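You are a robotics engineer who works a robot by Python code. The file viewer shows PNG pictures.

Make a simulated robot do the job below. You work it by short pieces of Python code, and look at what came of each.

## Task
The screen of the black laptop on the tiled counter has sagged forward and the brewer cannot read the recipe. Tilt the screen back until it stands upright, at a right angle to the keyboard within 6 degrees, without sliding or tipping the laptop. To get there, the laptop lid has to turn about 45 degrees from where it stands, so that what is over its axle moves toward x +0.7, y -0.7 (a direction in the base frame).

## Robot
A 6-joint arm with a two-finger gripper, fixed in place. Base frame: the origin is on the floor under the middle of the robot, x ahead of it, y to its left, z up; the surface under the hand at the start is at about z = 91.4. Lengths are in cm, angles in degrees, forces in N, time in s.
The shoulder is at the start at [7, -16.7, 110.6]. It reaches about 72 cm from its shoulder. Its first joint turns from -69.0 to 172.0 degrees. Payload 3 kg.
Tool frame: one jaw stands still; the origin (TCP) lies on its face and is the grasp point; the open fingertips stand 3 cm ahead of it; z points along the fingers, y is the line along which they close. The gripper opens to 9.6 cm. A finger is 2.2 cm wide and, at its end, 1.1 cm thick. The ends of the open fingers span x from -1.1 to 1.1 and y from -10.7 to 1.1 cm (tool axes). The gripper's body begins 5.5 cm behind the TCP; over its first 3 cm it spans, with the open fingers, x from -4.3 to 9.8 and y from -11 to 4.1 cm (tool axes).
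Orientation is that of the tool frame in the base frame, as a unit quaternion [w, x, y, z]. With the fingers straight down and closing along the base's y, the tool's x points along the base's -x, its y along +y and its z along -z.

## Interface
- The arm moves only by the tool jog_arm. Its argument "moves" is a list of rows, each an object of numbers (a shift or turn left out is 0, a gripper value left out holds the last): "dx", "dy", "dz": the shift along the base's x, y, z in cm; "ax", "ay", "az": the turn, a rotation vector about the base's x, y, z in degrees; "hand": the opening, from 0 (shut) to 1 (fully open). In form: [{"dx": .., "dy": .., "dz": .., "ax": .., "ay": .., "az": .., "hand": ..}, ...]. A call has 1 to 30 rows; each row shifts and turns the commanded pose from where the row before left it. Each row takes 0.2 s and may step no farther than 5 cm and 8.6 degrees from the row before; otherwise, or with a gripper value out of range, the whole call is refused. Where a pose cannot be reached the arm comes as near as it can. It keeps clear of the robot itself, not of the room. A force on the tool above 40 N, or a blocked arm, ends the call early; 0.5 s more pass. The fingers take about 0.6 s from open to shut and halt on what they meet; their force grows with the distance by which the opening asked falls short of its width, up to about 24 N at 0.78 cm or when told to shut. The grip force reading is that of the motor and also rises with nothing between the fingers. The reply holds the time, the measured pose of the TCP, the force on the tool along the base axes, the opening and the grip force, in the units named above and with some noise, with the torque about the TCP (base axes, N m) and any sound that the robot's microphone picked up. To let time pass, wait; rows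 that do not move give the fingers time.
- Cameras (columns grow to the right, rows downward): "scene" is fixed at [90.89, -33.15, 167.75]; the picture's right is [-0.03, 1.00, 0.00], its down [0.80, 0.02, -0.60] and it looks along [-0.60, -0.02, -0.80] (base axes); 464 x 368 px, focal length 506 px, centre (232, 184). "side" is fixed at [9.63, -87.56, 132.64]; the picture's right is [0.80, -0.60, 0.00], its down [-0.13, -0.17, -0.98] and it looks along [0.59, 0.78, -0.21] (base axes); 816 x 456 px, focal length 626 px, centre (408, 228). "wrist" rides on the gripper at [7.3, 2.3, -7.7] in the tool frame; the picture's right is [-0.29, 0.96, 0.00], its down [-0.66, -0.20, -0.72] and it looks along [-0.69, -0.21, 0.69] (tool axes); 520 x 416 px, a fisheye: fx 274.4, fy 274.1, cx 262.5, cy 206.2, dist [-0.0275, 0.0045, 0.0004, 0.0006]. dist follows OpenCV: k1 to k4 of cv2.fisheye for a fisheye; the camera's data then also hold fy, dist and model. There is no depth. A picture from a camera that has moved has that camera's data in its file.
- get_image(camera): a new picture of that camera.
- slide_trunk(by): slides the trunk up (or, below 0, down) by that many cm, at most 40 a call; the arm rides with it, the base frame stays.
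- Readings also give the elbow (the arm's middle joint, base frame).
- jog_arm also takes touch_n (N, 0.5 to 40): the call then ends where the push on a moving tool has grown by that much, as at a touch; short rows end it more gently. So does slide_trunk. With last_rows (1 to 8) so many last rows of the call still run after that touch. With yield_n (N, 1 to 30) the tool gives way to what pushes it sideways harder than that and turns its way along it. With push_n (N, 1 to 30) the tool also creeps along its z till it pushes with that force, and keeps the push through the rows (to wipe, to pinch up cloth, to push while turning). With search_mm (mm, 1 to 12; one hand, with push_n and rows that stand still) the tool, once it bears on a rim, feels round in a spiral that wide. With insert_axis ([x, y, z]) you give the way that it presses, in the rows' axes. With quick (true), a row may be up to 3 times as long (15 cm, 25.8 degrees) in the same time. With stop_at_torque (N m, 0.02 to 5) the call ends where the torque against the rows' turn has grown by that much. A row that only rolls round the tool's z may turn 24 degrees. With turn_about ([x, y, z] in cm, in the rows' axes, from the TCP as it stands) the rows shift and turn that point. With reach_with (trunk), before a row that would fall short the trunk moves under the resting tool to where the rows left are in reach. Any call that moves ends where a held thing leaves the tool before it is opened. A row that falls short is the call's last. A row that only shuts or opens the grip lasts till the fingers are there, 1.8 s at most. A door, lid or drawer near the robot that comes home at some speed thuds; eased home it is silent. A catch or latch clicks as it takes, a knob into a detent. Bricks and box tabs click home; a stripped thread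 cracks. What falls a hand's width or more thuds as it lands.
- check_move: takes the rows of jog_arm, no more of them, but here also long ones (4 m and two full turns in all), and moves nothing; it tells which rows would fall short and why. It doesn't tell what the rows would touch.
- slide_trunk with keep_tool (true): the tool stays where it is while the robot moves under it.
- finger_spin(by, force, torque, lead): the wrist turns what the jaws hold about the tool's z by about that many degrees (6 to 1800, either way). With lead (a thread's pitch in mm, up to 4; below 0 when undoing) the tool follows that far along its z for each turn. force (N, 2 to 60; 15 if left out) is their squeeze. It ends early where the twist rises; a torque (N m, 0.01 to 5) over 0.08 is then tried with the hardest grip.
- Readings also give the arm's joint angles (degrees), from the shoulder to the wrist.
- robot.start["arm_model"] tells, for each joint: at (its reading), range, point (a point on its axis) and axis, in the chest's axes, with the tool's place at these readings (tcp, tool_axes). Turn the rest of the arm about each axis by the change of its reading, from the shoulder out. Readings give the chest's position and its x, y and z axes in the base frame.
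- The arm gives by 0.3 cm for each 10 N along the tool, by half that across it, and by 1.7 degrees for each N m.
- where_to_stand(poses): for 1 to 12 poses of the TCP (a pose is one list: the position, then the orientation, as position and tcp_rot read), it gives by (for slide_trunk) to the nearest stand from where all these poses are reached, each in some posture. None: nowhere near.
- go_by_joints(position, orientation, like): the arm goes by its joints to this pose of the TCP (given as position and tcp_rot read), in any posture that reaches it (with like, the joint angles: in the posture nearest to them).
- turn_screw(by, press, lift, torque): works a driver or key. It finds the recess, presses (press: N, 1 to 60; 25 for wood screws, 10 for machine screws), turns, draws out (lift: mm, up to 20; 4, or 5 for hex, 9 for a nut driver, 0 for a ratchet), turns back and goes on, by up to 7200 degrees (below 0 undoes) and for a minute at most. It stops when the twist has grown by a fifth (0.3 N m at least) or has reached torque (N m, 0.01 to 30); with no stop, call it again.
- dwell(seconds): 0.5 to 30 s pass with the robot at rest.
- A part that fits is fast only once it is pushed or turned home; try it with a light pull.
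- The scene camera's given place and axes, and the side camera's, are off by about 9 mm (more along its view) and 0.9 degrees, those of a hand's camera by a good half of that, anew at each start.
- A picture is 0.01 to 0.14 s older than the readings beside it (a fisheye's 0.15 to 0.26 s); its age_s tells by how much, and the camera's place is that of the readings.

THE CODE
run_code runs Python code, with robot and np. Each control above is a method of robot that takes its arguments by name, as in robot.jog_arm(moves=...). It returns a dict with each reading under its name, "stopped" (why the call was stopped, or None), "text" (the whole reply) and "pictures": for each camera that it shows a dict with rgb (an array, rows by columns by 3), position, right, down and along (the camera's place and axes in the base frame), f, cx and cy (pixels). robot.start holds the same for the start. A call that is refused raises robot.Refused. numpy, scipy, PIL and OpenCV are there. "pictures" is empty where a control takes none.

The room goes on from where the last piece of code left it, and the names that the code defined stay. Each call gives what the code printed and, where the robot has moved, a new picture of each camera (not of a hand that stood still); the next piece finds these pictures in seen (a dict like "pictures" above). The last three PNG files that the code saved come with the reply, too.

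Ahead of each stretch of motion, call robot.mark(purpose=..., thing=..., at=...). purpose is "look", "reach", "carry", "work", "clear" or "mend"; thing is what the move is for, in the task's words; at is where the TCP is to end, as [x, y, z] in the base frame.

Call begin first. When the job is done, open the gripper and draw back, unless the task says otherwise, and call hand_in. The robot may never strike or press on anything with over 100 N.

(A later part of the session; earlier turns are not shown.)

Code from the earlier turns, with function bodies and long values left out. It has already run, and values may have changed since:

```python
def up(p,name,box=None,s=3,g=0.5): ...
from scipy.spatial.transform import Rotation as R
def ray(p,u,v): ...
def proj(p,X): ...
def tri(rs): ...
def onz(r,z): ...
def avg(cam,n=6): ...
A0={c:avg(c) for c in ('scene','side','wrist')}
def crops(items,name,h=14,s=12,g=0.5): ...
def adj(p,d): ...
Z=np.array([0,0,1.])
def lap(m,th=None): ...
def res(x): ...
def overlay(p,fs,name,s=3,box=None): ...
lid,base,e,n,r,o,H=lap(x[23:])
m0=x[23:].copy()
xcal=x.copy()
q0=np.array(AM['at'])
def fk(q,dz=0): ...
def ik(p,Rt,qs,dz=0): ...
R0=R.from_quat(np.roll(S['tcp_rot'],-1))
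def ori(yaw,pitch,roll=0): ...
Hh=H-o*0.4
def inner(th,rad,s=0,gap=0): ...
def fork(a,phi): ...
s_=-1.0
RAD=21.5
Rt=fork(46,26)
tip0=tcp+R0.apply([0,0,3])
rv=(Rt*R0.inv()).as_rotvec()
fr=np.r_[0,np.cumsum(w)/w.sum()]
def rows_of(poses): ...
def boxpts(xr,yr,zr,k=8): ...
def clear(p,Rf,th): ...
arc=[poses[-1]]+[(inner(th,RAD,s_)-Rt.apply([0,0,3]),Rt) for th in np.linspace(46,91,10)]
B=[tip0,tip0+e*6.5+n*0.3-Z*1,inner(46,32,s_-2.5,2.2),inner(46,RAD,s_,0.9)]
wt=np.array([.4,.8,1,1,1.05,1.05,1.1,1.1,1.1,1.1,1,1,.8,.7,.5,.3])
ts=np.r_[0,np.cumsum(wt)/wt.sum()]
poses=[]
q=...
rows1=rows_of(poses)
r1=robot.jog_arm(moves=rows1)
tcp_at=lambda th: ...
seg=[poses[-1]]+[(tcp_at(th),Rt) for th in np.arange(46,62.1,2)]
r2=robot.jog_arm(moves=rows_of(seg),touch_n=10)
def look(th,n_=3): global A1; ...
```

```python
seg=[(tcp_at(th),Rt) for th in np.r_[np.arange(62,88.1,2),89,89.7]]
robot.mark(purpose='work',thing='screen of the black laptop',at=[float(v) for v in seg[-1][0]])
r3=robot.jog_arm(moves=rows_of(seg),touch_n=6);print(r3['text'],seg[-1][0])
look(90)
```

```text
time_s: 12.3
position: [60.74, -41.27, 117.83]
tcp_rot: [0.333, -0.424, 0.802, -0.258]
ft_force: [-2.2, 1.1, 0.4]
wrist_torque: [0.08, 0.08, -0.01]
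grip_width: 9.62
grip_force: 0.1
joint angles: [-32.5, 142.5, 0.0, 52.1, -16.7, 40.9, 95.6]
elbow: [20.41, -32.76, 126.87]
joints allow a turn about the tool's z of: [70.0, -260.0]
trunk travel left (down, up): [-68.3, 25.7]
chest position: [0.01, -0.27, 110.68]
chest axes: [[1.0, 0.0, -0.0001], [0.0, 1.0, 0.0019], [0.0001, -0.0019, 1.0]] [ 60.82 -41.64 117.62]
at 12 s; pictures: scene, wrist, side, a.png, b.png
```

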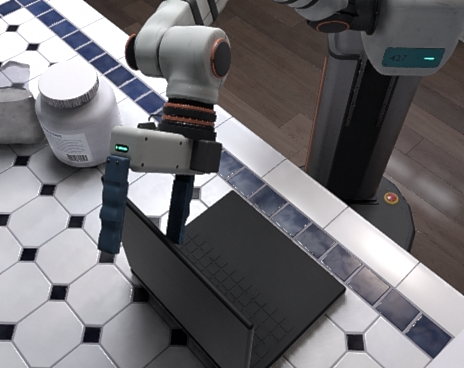

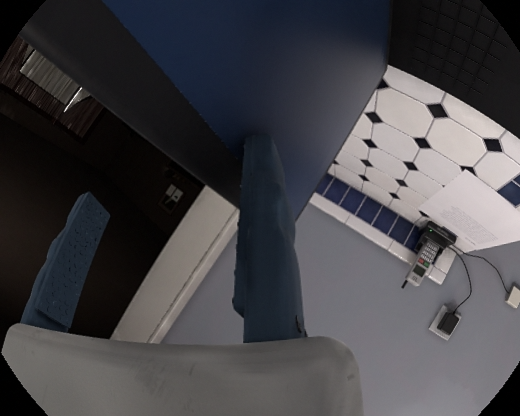

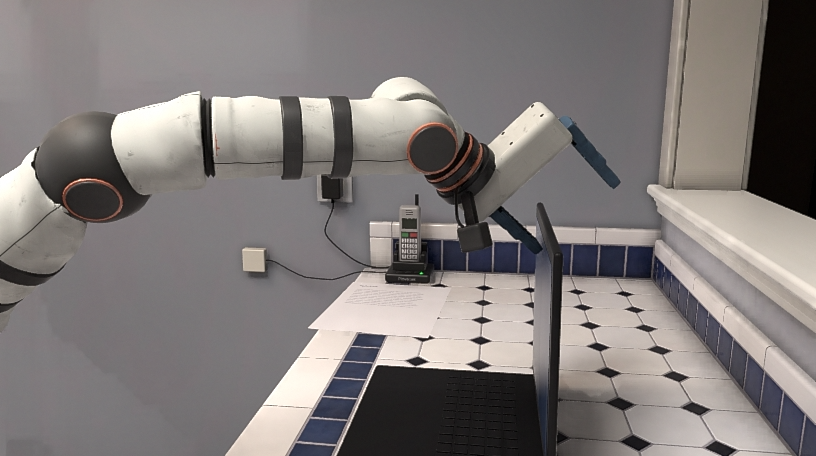

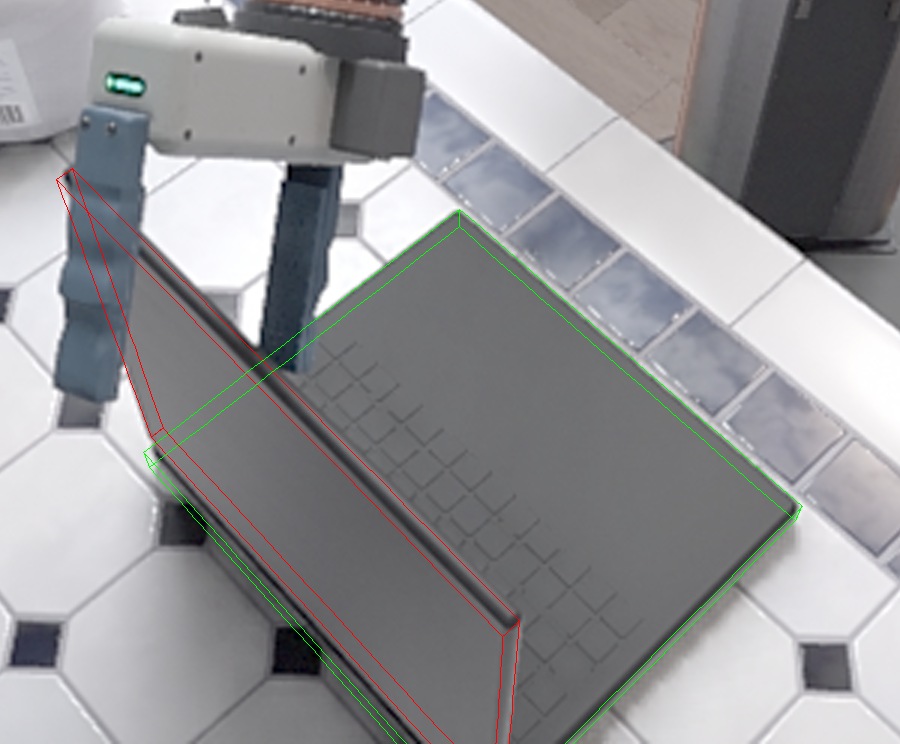

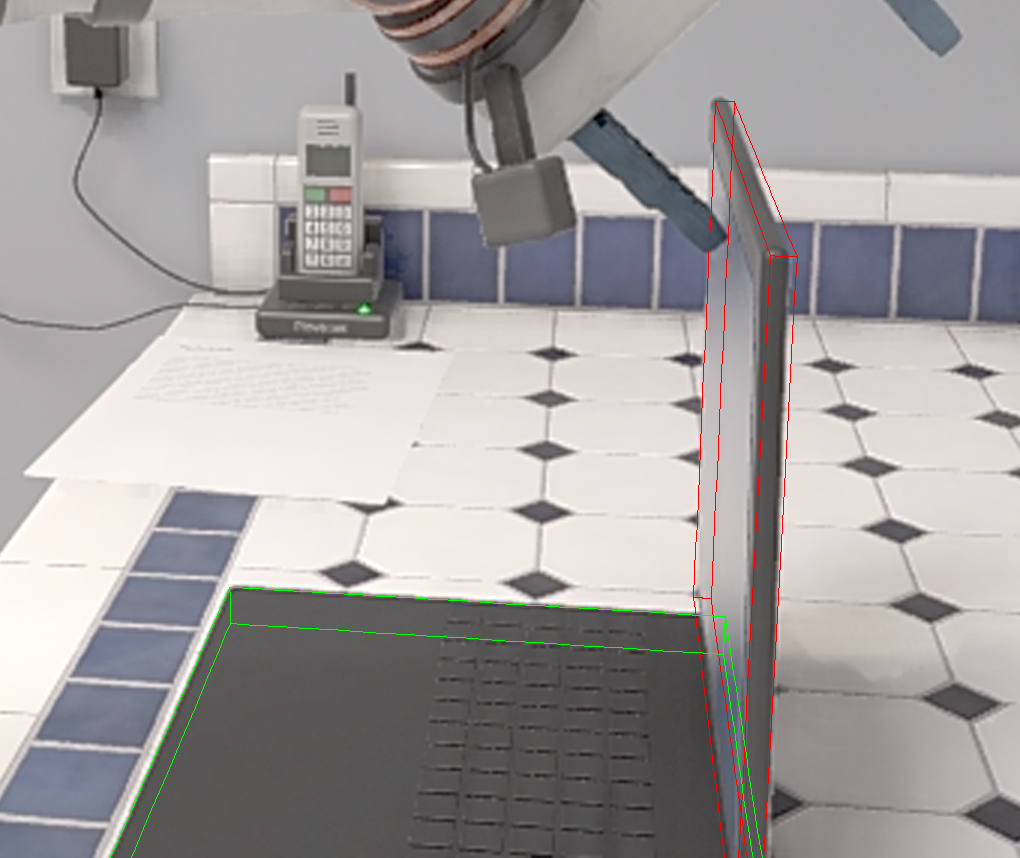

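```python
p=seg[-1][0];d=-n*9-e*7.5+Z*8
fr_=np.r_[0,np.cumsum([.4,.8,1,1,1,1,.8,.4])];fr_/=fr_[-1]
out=[(p+d*f,Rt) for f in fr_]
print([clear(a,b,90) for a,b in out])
ck=robot.check_move(moves=rows_of(out))['text'];print(ck)
if 'every row is in reach' in ck:
    robot.mark(purpose='clear',thing='screen of the black laptop',at=[float(v) for v in out[-1][0]])
    r4=robot.jog_arm(moves=rows_of(out));print(r4['text'])
    look(90,6)
    crops([(A1['side'],557,255),(A1['side'],541,205),(A1['scene'],103,179),(A1['scene'],250,326),(A0['scene'],342,290),(A1['scene'],342,290),(A0['side'],378,368),(A1['side'],378,368)],'c.png')
```

```text
[array([0.  , 7.48, 1.93]), array([0.34, 7.43, 2.75]), array([1.47, 7.37, 4.47]), array([2.89, 7.68, 6.66]), array([4.55, 8.42, 8.86]), array([ 6.34,  9.48, 11.07]), array([ 8.17, 10.72, 13.28]), array([ 9.64, 11.79, 15.03]), array([10.39, 12.36, 15.91])]
every row is in reach
time_s: 14.4
position: [49.15, -40.34, 125.52]
tcp_rot: [0.335, -0.423, 0.801, -0.259]
ft_force: [-0.3, 0.1, 0.1]
wrist_torque: [0.01, 0.04, -0.01]
grip_width: 9.62
grip_force: 0.1
joint angles: [0.0, 135.5, 0.0, 70.2, -42.3, 54.1, 109.1]
elbow: [9.65, -35.23, 129.38]
joints allow a turn about the tool's z of: [60.0, -280.0]
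trunk travel left (down, up): [-68.3, 25.7]
chest position: [0.14, -0.27, 110.59]
chest axes: [[1.0, 0.0, -0.0003], [0.0, 1.0, 0.0026], [0.0003, -0.0026, 1.0]]
at 14 s; pictures: scene, wrist, side, a.png, b.png, c.png
```

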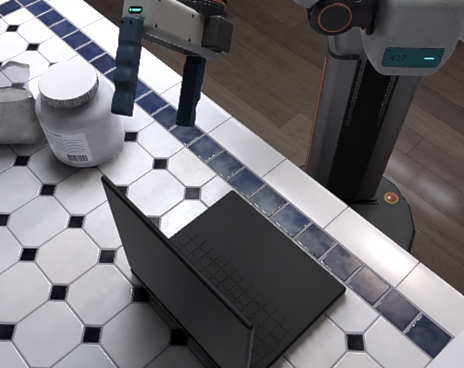

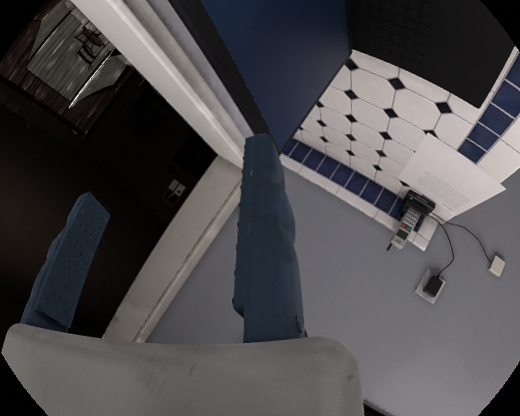

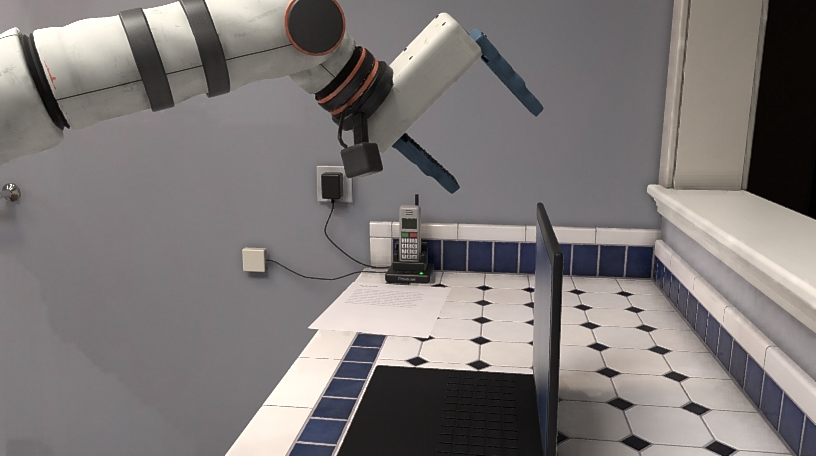

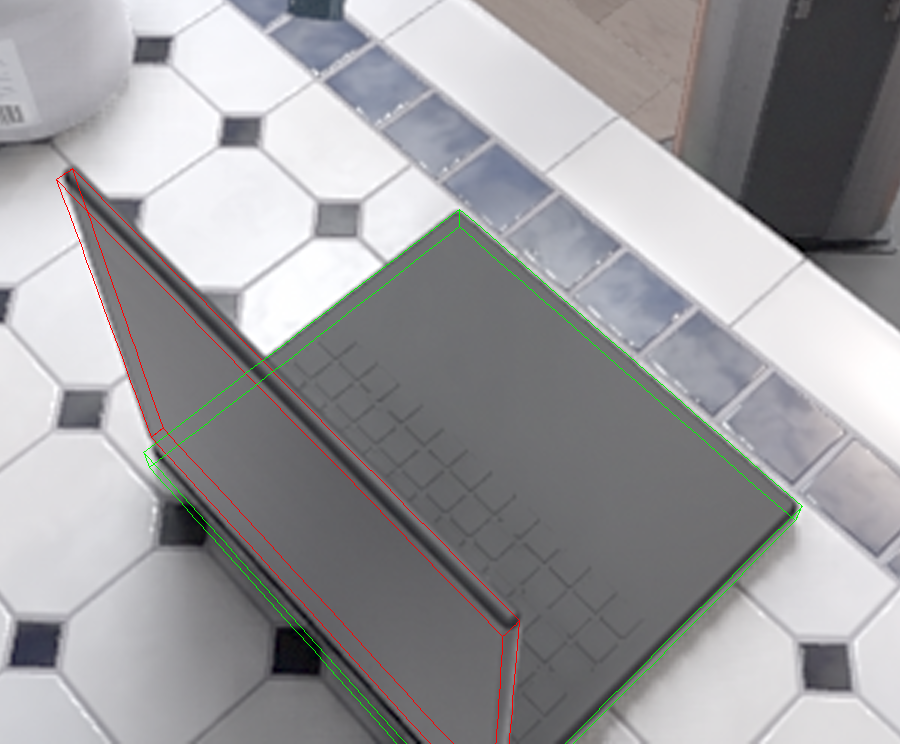

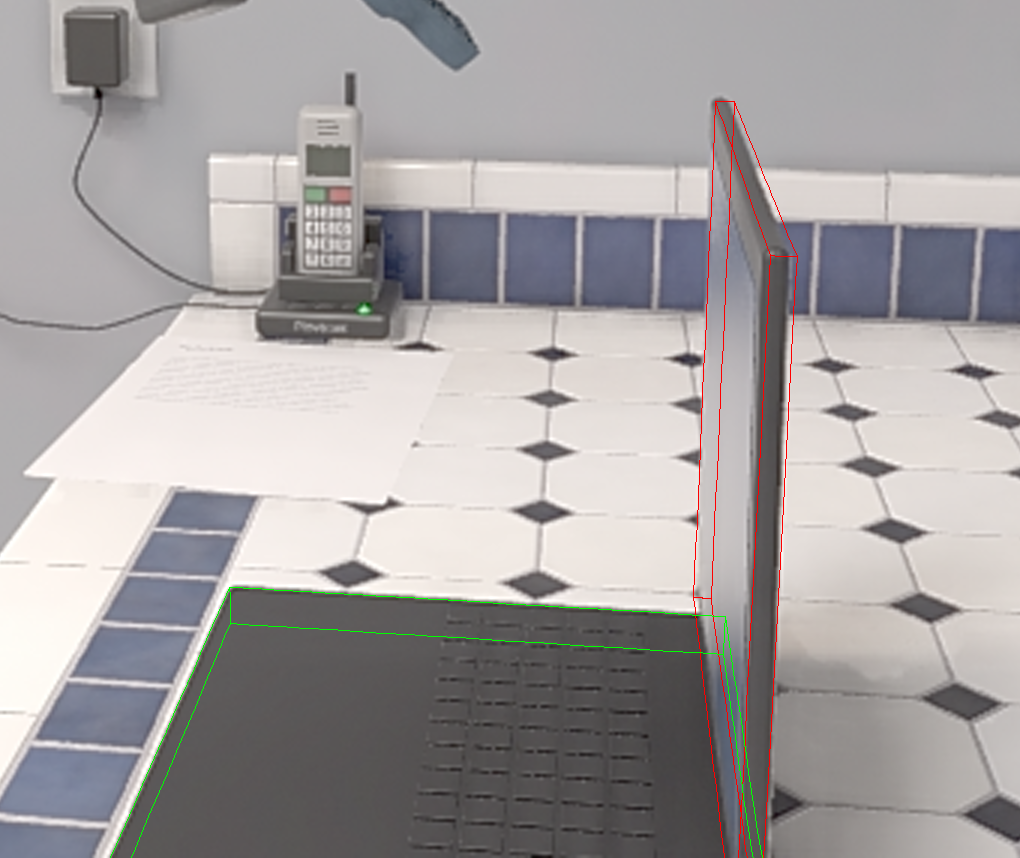

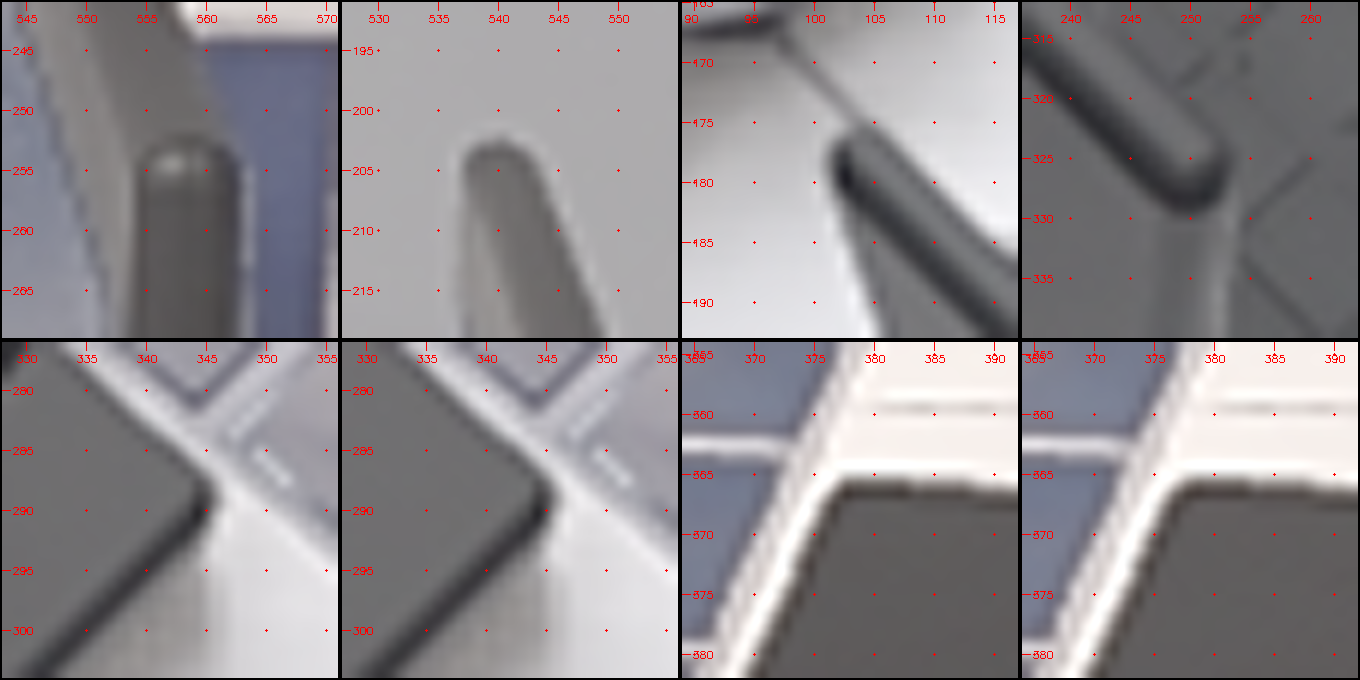

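```python
for a,b in (((558.3,254.5),(103,177.7)),((540.3,203.3),(250.7,327))):
    X,er=tri([ray(A1['side'],*a),ray(A1['scene'],*b)]);v=X-Hh
    print(X,er,np.degrees(np.arctan2(v[2],-v@n)).round(1))
```

```text
[ 54.76 -50.86 117.77] [0.03, 0.03] 89.5
[ 73.27 -32.22 117.83] [0.01, 0.01] 89.6
at 14 s; pictures: none, as the robot has not moved
```

Request:
hand_in()

```text
Handed in.
```

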